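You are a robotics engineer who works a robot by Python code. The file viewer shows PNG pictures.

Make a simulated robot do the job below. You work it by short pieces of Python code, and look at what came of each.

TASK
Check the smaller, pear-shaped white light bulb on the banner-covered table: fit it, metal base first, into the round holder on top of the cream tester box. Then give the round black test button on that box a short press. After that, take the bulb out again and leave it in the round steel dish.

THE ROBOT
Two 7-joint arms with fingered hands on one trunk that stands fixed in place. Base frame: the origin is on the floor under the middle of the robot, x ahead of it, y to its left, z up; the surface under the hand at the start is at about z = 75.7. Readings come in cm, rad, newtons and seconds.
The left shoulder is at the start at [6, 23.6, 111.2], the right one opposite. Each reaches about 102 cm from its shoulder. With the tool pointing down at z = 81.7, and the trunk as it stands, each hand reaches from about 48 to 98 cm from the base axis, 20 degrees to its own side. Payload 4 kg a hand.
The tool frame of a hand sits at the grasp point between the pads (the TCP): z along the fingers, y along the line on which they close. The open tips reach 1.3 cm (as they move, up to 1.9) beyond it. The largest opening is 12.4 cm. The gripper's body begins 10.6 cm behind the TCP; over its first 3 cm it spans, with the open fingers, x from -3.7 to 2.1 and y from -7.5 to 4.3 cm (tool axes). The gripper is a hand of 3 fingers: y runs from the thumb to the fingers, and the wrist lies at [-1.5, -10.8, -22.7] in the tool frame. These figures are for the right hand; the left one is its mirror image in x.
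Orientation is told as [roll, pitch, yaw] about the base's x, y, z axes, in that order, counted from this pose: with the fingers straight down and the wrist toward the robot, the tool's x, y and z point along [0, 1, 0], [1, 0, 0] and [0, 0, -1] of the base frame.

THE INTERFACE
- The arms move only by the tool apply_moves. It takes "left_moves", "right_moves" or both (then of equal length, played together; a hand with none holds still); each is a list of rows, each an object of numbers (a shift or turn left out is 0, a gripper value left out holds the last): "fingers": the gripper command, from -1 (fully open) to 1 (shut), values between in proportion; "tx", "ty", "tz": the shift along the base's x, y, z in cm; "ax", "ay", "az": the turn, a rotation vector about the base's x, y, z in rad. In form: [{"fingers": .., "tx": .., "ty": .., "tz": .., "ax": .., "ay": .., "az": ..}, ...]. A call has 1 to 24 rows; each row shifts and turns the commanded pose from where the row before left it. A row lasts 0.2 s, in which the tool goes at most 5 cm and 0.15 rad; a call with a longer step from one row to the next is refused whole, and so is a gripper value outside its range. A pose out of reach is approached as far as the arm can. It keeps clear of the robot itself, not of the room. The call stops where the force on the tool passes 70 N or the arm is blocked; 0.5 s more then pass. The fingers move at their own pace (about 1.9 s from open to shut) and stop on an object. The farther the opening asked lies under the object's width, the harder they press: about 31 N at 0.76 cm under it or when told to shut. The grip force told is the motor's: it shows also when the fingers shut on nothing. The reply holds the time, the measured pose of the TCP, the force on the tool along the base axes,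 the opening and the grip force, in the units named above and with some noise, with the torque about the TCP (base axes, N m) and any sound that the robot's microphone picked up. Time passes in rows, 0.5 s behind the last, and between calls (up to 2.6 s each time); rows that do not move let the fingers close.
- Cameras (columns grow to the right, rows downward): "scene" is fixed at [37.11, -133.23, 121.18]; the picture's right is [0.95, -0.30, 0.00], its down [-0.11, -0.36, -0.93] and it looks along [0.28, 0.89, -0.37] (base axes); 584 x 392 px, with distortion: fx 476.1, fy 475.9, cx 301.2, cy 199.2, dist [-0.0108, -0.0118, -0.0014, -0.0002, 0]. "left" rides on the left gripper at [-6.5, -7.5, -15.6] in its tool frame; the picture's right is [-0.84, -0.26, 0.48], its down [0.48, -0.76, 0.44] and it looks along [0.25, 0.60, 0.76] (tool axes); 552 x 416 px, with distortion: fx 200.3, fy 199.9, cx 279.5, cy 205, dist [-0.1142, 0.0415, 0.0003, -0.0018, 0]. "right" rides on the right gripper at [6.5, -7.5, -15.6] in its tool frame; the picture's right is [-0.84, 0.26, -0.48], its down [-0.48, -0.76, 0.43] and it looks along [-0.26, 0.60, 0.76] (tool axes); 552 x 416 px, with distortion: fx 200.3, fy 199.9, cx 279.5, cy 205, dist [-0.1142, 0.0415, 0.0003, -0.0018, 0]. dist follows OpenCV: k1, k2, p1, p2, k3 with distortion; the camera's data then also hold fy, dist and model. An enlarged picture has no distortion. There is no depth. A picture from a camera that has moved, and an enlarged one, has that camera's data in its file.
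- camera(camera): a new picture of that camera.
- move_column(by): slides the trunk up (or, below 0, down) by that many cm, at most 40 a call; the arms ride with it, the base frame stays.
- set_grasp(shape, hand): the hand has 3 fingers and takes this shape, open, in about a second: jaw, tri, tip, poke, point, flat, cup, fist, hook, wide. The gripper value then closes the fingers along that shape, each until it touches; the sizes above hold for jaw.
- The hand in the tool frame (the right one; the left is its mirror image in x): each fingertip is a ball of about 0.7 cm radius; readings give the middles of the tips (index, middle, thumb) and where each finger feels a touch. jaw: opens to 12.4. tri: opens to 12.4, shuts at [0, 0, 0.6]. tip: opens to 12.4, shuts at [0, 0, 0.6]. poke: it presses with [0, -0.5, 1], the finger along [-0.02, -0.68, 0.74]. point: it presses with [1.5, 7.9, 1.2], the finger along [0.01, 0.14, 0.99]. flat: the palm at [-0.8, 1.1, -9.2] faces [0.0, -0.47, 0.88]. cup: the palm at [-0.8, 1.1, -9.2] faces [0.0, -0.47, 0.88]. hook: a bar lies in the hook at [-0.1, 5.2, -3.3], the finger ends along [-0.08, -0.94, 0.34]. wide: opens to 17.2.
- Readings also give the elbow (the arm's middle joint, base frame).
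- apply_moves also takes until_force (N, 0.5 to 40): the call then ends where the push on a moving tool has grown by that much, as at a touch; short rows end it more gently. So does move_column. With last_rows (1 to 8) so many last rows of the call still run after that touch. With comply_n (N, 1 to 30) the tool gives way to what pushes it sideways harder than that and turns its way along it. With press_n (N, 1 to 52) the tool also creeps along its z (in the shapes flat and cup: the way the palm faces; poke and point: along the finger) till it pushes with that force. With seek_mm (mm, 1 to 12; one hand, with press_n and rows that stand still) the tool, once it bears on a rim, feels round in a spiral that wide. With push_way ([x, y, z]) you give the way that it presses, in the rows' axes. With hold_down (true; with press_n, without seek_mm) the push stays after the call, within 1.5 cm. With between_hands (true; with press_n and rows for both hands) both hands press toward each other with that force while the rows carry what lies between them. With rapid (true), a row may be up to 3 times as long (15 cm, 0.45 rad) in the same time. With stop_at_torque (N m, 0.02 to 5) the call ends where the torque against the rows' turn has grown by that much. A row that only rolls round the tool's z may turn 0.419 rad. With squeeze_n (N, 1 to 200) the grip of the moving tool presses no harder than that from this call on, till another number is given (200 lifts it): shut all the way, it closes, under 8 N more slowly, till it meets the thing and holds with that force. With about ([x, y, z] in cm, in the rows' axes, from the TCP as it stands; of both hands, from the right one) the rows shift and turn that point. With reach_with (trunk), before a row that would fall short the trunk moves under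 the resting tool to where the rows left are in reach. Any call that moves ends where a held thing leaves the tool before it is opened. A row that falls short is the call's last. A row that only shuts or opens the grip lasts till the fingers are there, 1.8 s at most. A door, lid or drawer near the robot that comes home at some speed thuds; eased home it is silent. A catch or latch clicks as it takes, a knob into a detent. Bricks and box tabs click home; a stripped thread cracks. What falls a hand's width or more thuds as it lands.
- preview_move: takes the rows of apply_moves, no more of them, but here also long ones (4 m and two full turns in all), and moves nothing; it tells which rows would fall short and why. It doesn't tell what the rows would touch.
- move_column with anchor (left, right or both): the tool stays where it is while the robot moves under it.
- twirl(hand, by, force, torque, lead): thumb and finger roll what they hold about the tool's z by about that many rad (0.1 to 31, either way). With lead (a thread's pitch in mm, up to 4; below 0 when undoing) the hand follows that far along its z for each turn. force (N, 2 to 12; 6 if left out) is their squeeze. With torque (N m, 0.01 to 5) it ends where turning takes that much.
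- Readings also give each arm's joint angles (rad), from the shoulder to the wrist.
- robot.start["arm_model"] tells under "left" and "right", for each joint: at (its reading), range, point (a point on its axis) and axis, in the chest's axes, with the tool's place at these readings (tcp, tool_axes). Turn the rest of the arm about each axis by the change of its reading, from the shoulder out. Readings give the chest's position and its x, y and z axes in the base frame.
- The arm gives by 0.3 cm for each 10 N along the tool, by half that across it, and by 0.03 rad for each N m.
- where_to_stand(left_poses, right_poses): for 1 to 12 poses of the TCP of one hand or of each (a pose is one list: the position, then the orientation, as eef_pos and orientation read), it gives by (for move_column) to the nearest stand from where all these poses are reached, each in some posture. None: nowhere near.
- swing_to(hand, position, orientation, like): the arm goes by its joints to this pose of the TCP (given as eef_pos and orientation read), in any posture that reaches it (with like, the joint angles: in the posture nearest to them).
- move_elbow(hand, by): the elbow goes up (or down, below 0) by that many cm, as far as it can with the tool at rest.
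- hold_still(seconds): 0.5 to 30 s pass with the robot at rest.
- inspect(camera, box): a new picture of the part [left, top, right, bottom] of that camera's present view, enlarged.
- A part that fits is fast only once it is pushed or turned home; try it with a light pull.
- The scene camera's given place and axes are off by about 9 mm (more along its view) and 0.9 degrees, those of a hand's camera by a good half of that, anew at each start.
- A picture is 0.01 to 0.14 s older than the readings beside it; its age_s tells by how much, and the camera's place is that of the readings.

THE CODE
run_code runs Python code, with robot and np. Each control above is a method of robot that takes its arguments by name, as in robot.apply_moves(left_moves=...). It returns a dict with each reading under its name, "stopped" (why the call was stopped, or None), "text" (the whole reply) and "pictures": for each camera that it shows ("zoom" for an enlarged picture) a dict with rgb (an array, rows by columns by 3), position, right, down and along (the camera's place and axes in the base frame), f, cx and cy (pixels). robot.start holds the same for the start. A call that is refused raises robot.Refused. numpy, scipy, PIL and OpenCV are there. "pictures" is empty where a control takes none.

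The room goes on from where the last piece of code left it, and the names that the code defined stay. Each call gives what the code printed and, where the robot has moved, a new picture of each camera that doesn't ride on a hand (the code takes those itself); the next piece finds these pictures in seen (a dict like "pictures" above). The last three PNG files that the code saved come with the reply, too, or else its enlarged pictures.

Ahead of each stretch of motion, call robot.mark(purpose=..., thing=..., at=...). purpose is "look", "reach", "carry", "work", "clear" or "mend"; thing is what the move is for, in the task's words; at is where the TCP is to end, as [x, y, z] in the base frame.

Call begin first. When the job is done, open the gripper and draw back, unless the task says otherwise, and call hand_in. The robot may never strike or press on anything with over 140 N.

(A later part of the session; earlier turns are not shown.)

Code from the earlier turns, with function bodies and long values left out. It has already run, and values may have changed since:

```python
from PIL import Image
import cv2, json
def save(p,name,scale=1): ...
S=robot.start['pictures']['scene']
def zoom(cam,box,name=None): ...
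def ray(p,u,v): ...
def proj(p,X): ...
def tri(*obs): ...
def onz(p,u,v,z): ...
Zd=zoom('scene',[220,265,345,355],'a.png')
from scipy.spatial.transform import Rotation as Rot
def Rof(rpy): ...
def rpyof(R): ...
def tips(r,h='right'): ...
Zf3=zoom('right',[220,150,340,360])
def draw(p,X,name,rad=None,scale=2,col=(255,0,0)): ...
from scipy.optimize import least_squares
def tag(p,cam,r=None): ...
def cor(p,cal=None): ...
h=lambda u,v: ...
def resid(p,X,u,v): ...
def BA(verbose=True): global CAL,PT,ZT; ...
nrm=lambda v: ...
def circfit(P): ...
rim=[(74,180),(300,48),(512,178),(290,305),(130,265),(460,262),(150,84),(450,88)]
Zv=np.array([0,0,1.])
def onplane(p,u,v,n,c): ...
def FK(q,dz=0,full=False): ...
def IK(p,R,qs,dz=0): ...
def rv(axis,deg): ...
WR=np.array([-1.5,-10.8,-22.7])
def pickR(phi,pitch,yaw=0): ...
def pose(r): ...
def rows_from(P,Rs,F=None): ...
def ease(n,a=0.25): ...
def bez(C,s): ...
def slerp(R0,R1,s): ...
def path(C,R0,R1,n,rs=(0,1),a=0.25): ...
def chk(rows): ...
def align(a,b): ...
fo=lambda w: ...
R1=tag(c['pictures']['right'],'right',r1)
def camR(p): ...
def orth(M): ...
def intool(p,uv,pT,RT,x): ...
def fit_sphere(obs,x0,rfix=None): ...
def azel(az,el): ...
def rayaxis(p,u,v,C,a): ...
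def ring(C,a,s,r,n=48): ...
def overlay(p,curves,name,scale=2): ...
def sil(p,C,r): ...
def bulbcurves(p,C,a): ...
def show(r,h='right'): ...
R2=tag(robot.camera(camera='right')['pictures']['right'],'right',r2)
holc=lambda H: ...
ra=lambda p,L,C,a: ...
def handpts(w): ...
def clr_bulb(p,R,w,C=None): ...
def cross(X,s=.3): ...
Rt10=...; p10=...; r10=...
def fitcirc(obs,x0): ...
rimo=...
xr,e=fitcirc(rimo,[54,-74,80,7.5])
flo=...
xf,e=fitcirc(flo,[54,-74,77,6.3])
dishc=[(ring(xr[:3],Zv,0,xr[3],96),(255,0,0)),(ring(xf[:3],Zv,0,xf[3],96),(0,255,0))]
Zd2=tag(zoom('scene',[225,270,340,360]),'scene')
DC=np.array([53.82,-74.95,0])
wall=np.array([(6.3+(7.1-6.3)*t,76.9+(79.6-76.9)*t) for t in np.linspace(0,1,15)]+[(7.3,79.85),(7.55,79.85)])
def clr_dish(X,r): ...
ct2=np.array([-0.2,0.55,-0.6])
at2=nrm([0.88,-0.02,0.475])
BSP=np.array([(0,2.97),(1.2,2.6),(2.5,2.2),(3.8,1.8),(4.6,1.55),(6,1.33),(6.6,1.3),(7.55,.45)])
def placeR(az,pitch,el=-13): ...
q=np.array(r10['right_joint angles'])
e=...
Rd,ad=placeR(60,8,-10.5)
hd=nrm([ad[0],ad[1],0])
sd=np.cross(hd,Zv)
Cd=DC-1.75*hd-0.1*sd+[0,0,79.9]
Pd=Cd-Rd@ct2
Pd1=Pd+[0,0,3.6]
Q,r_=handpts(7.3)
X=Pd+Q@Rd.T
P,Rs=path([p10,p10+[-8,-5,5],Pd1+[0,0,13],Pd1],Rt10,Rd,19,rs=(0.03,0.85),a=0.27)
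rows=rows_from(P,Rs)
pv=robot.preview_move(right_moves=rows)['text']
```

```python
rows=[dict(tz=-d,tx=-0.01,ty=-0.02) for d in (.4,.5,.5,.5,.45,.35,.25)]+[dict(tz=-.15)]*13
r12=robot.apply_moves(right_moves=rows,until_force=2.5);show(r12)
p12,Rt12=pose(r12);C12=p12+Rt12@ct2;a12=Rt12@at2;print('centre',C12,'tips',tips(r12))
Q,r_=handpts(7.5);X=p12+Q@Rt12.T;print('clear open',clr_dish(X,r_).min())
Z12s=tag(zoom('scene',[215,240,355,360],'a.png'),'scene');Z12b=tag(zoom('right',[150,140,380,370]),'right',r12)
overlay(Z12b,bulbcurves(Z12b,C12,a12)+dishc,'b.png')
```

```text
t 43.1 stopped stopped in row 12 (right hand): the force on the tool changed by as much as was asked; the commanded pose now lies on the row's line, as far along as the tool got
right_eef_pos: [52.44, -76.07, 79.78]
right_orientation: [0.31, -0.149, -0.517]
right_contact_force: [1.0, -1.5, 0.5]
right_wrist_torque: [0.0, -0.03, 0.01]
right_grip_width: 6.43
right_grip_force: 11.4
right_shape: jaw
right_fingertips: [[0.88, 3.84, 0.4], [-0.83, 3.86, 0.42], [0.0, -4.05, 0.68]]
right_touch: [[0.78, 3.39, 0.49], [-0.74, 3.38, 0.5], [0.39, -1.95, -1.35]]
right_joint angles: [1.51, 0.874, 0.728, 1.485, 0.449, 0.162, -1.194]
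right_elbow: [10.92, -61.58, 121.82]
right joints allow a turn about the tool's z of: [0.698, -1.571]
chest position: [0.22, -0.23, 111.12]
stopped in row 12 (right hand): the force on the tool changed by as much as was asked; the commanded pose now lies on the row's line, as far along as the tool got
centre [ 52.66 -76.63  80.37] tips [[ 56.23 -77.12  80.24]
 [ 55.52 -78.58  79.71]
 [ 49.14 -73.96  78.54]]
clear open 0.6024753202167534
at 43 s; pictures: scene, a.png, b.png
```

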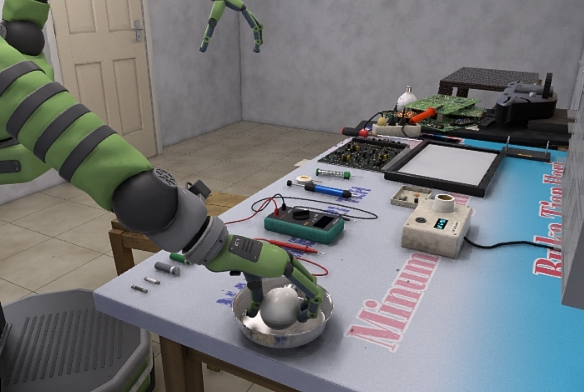

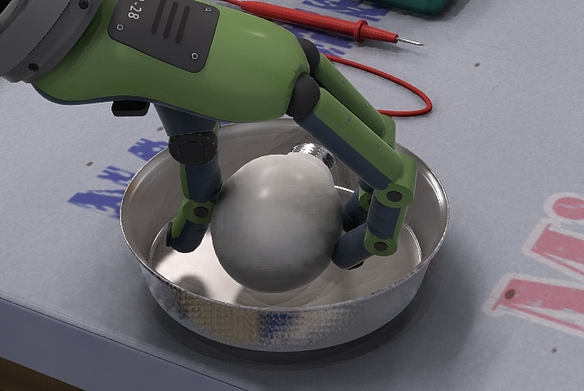

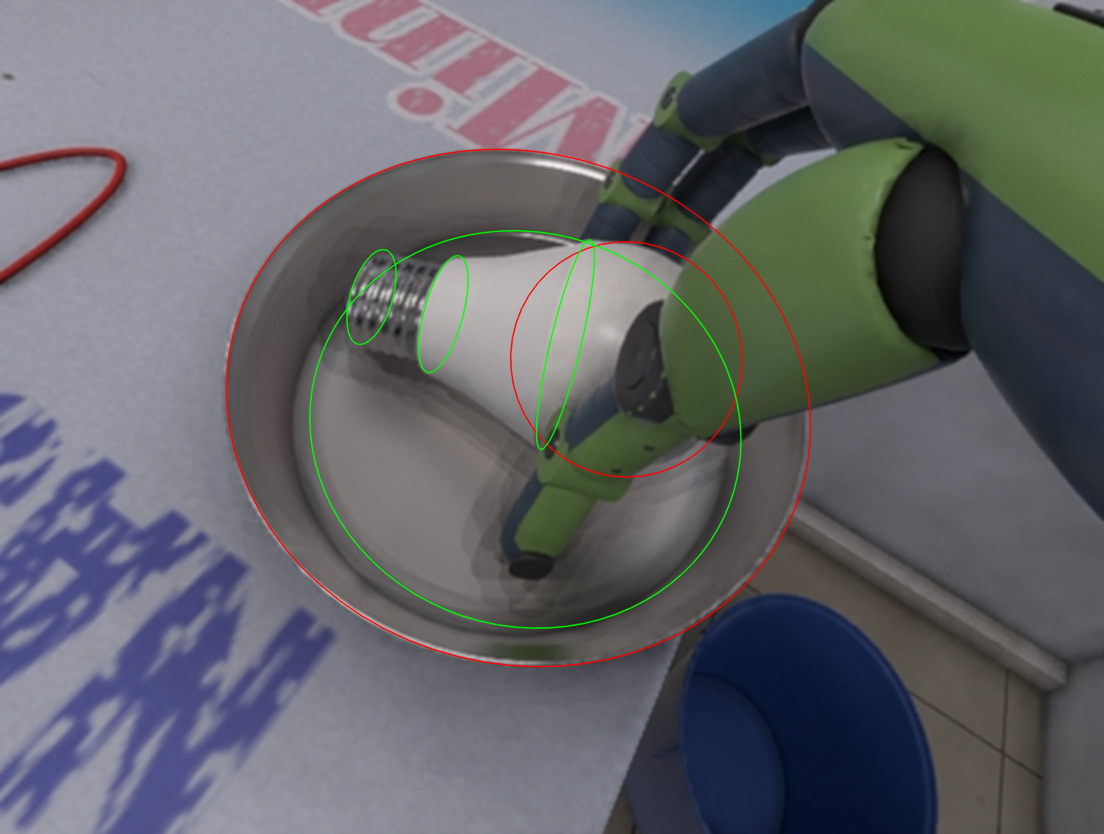

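```python
Za=tag(zoom('scene',[245,280,325,345]),'scene');Zb2=tag(zoom('right',[190,190,270,270]),'right',r12)
overlay(Za,[],'a.png');overlay(Zb2,[],'b.png');overlay(Za,bulbcurves(Za,C12,a12)+[(sil(Za,t,.7),(255,0,0)) for t in tips(r12)],'c.png')
```

```text
at 43 s; pictures: a.png, b.png, c.png
```

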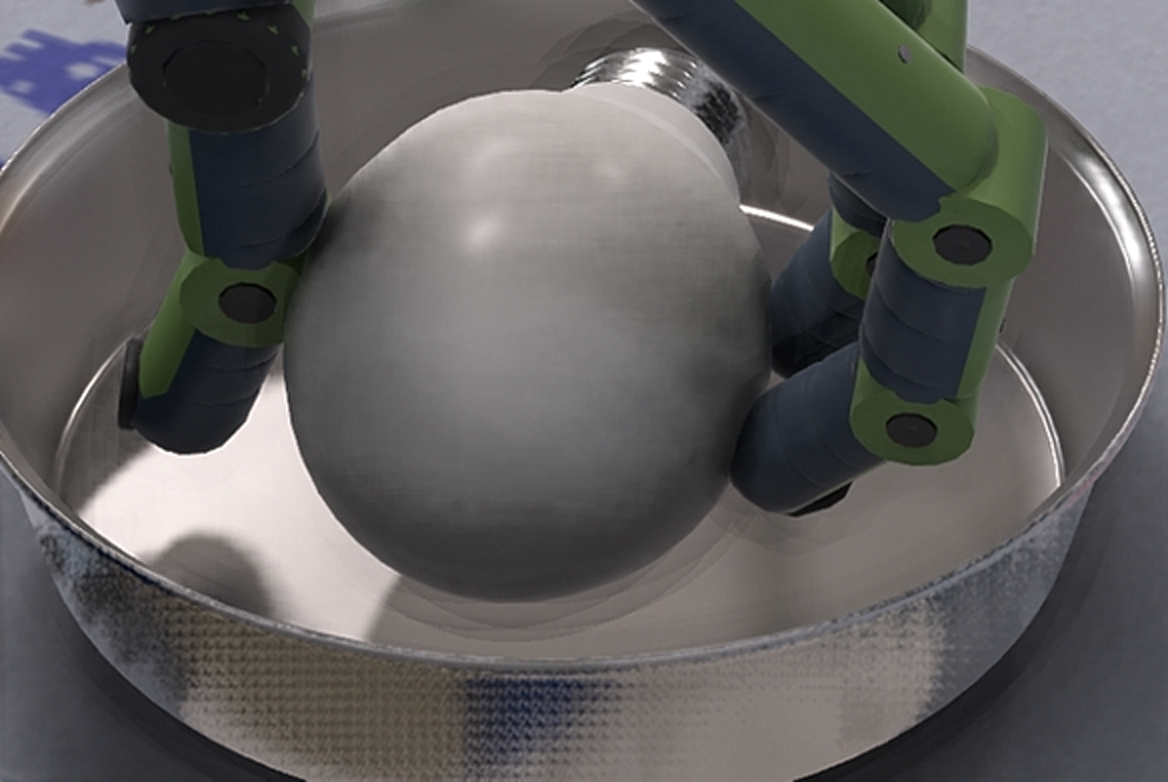

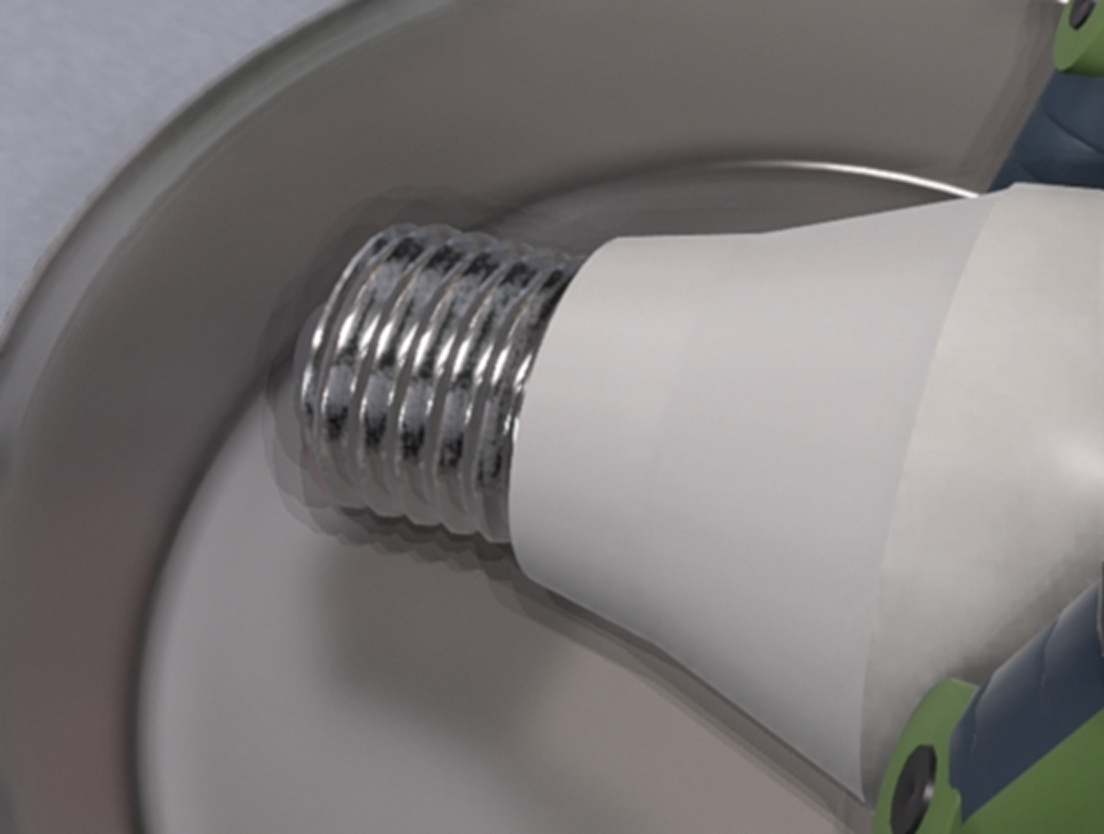

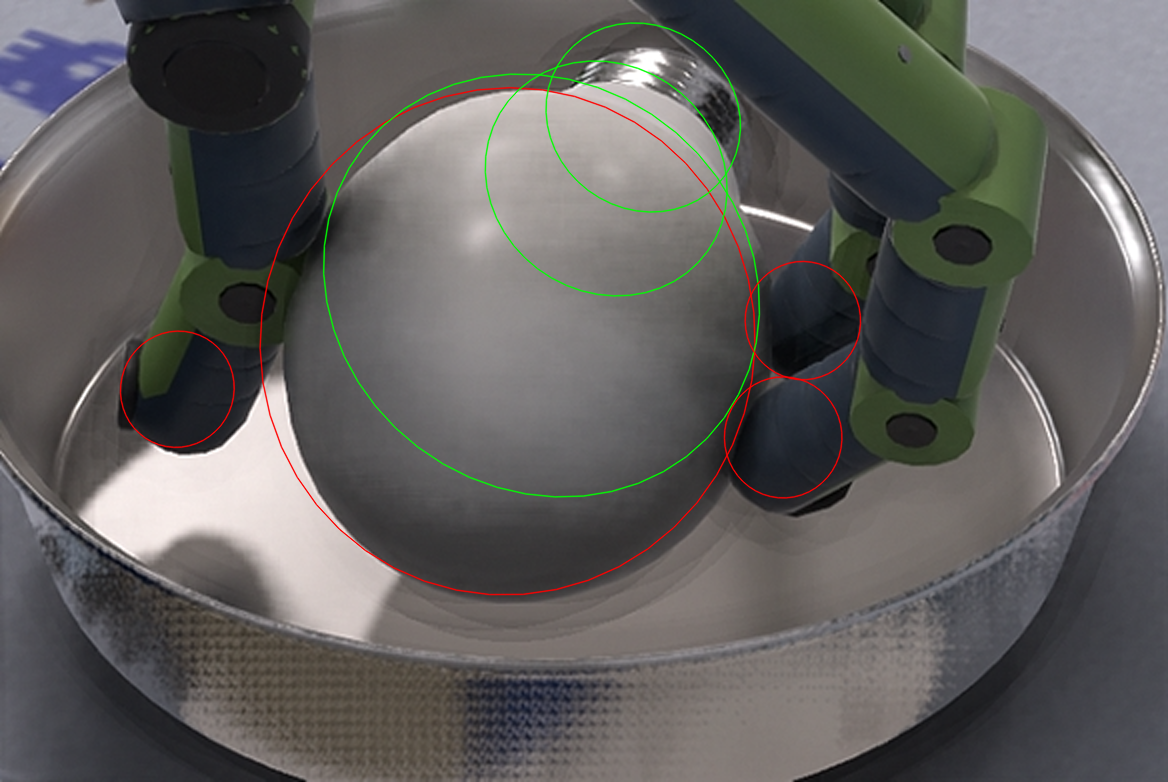

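```python
rows=[dict(tz=-.1,tx=float(-.03*hd[0]),ty=float(-.03*hd[1]))]*5+[dict(),dict()]
r13=robot.apply_moves(right_moves=rows,until_force=3.5);show(r13)
p13,Rt13=pose(r13);print(p13-p12)
Za=tag(zoom('scene',[225,265,340,360],'a.png'),'scene');overlay(Za,dishc,'a.png')
```

```text
t 44.4 stopped stopped in row 4 (right hand): the force on the tool changed by as much as was asked; the commanded pose now lies on the row's line, as far along as the tool got
right_eef_pos: [52.53, -76.09, 79.67]
right_orientation: [0.31, -0.149, -0.517]
right_contact_force: [-0.8, 0.5, 0.6]
right_wrist_torque: [-0.03, 0.03, -0.01]
right_grip_width: 6.43
right_grip_force: 11.8
right_shape: jaw
right_fingertips: [[0.88, 3.84, 0.4], [-0.83, 3.86, 0.42], [0.03, -4.01, 0.7]]
right_touch: [[0.81, 3.4, 0.56], [-0.64, 3.35, 0.53], [0.37, -1.94, -1.49]]
right_joint angles: [1.51, 0.874, 0.726, 1.484, 0.447, 0.164, -1.192]
right_elbow: [10.63, -61.6, 122.14]
right joints allow a turn about the tool's z of: [0.698, -1.571]
chest position: [0.22, -0.23, 111.12]
stopped in row 4 (right hand): the force on the tool changed by as much as was asked; the commanded pose now lies on the row's line, as far along as the tool got
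[ 0.09 -0.02 -0.11]
at 44 s; pictures: scene, a.png
```

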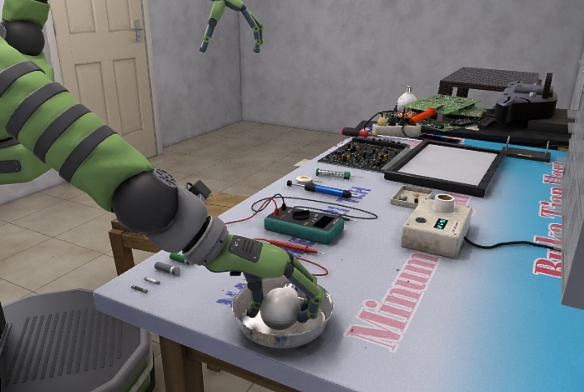

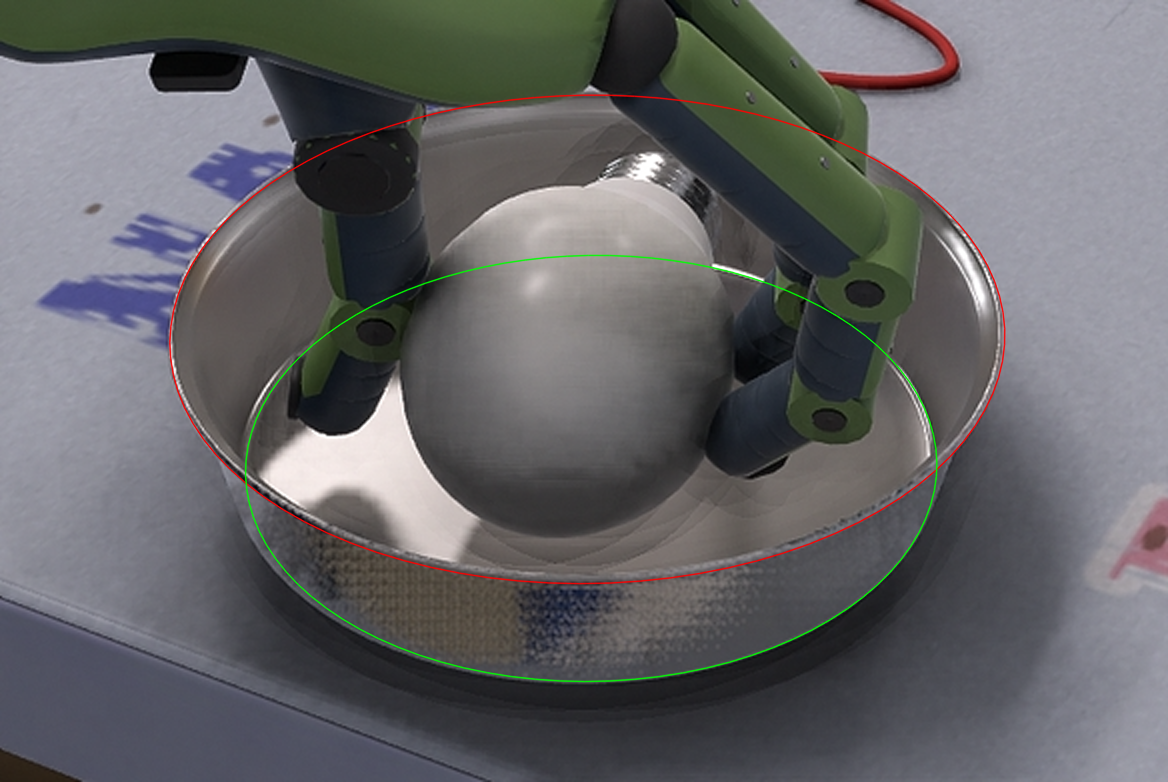

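```python
up=nrm(Zv+0.08*Rt13[:,1]-0.15*Rt13[:,2]);Pe=p13+np.array([-5,5,17])
P,Rs=path([p13,p13+11*up,Pe],Rt13,Rt13,10,a=0.4)
Wd=[7.7]*5+[8.6,9.8,11,12.4,12.4,12.4]
for p,w in zip(P,Wd):
    Q,r_=handpts(w);X=p+Q@Rt13.T;print(p,w,round(clr_dish(X,r_).min(),2),round((np.linalg.norm(X-(p13+Rt13@[-.2,.68,-.6]),axis=1)-r_-2.92).min(),2))
rows=[dict(fingers=fo(7.7))]+rows_from(P,Rs,[fo(w) for w in Wd]);print(chk(rows[1:]))
robot.mark(purpose='clear',thing='light bulb in the round steel dish',at=[float(x) for x in Pe])
r14=robot.apply_moves(right_moves=rows);show(r14)
Za=tag(zoom('scene',[225,255,340,360]),'scene');overlay(Za,dishc[:1],'a.png')
R14=tag(robot.camera(camera='right')['pictures']['right'],'right',r14);save(R14,'b.png',2)
```

```text
[ 52.53 -76.09  79.67] 7.7 0.57 -0.05
[ 52.54 -76.12  80.2 ] 7.7 0.73 0.07
[ 52.53 -76.16  81.69] 7.7 1.17 0.55
[ 52.41 -76.09  83.93] 7.7 2.55 1.6
[ 52.07 -75.81  86.54] 7.7 4.78 3.42
[ 51.5  -75.25  89.11] 8.6 7.09 5.7
[ 50.67 -74.41  91.53] 9.8 9.48 7.98
[ 49.62 -73.32  93.7 ] 11 11.88 10.08
[ 48.58 -72.21  95.35] 12.4 14.0 11.77
[ 47.81 -71.39  96.34] 12.4 15.32 12.77
[ 47.53 -71.09  96.67] 12.4 15.78 13.11
n 10 max step 2.70 cm 0.000 rad
t 47.9 stopped None
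right_eef_pos: [47.55, -71.03, 96.62]
right_orientation: [0.308, -0.15, -0.519]
right_contact_force: [0.6, 0.0, 0.1]
right_wrist_torque: [0.0, 0.01, 0.01]
right_grip_width: 10.95
right_grip_force: 0.1
right_shape: jaw
right_fingertips: [[0.79, 6.95, 0.46], [-0.85, 6.89, 0.5], [-0.02, -6.87, 0.22]]
right_joint angles: [1.733, 0.449, 0.894, 1.789, 0.569, 0.253, -1.103]
right_elbow: [6.01, -53.68, 137.36]
right joints allow a turn about the tool's z of: [0.349, -2.967]
chest position: [0.2, -0.2, 111.12]
at 49 s; pictures: scene, a.png, b.png
```

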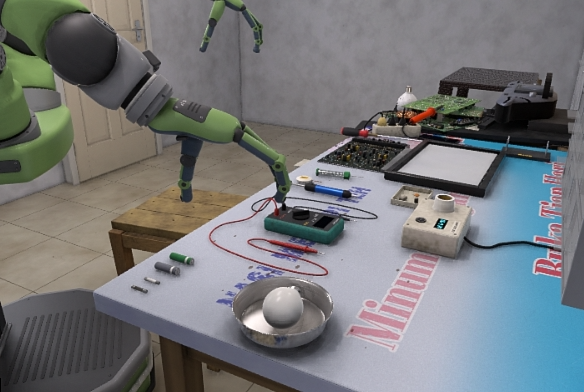

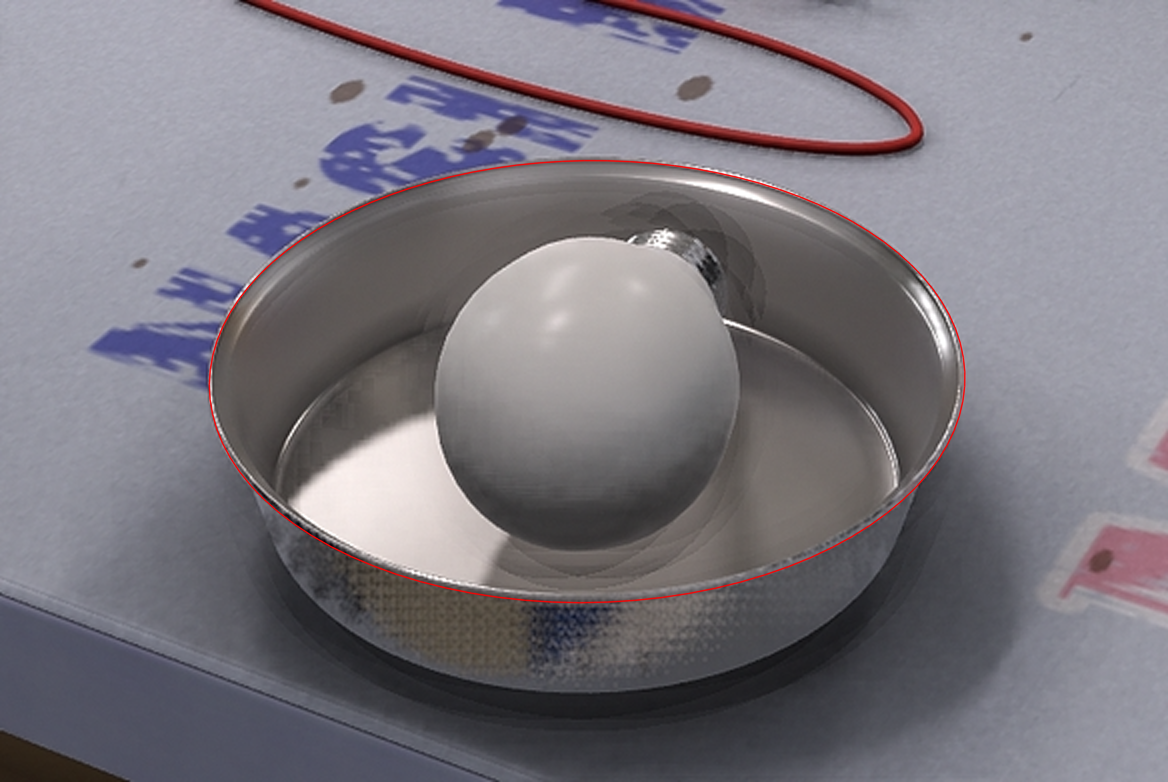

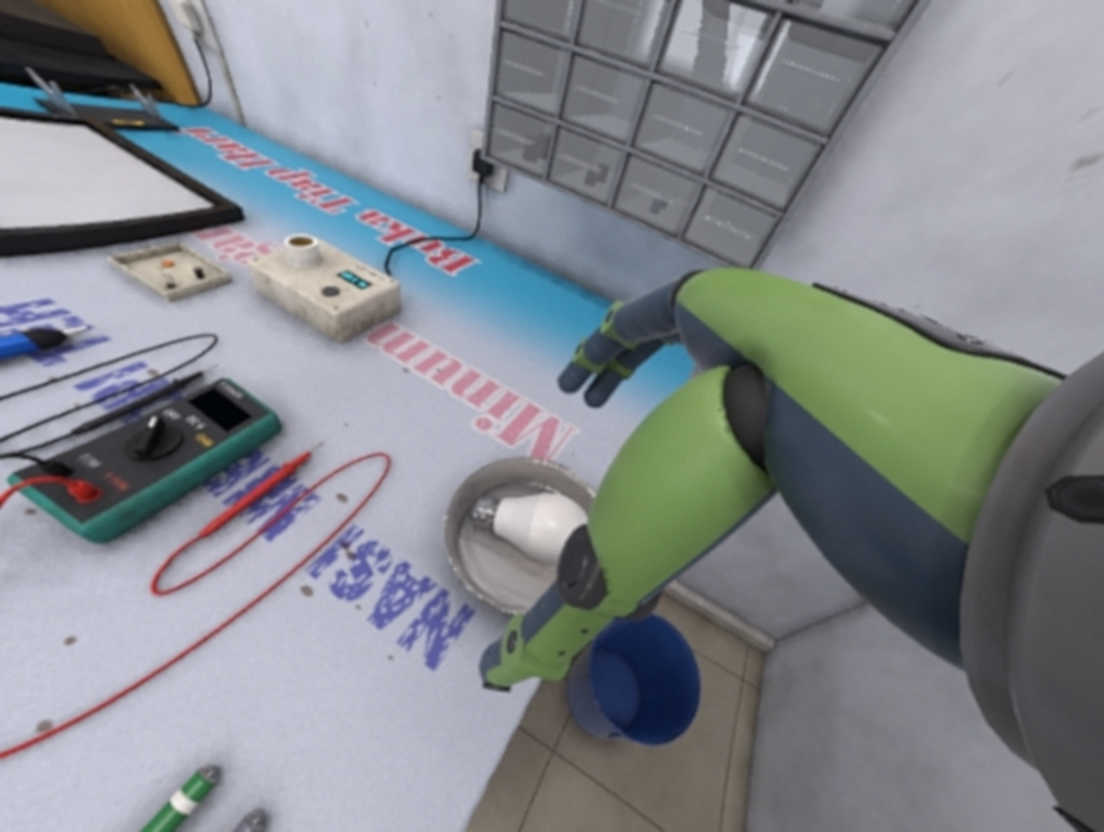

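```python
Sn=robot.camera(camera='scene')['pictures']['scene']
d=np.abs(cv2.GaussianBlur(Sn['rgb'].astype(float),(3,3),0)-cv2.GaussianBlur(S['rgb'].astype(float),(3,3),0)).max(2)
Image.fromarray(np.clip(d*5,0,255).astype(np.uint8)).resize((1168,784)).save('a.png')
zoom('scene',[225,255,340,360],'b.png');zoom('scene',[390,175,490,275],'c.png')
```

```text
at 52 s; pictures: a.png, b.png, c.png
```

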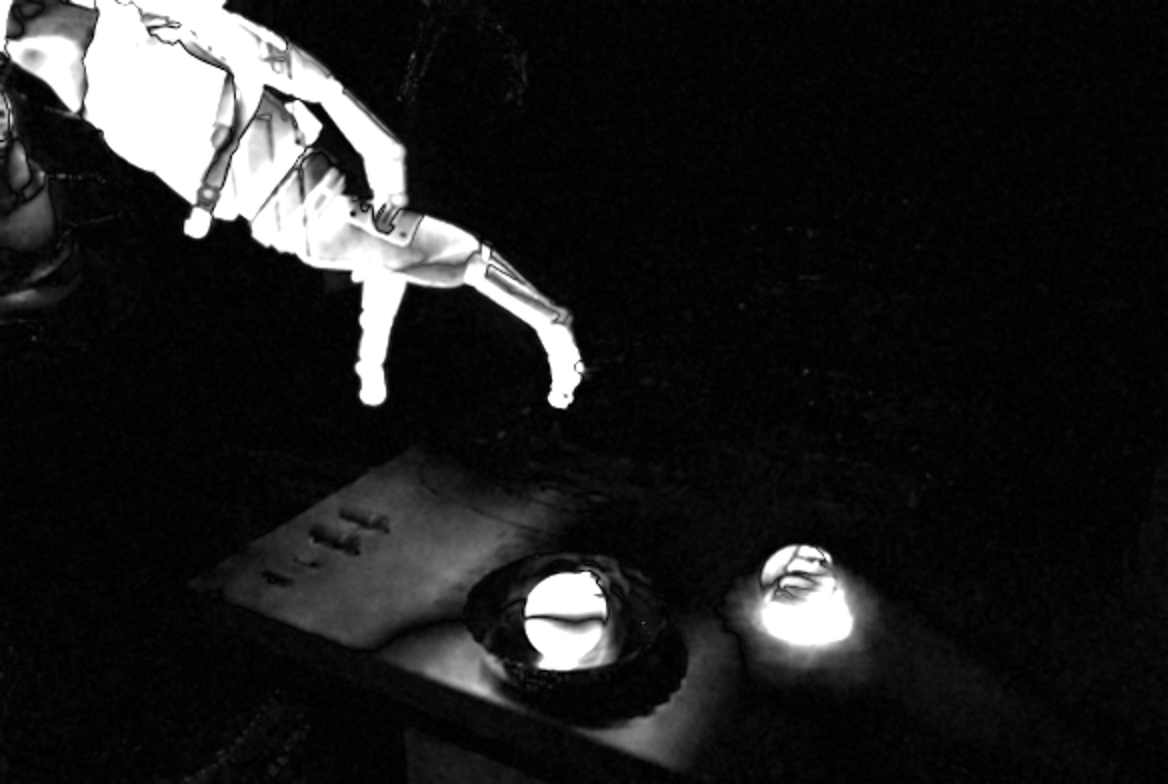

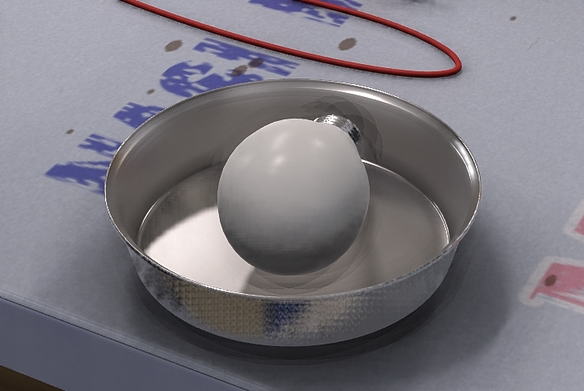

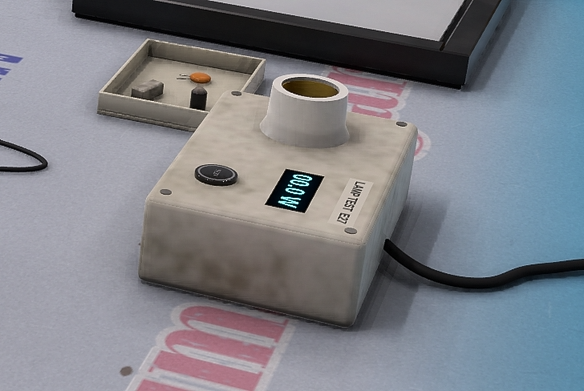

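Request:
hand_in()

```text
Handed in.
```

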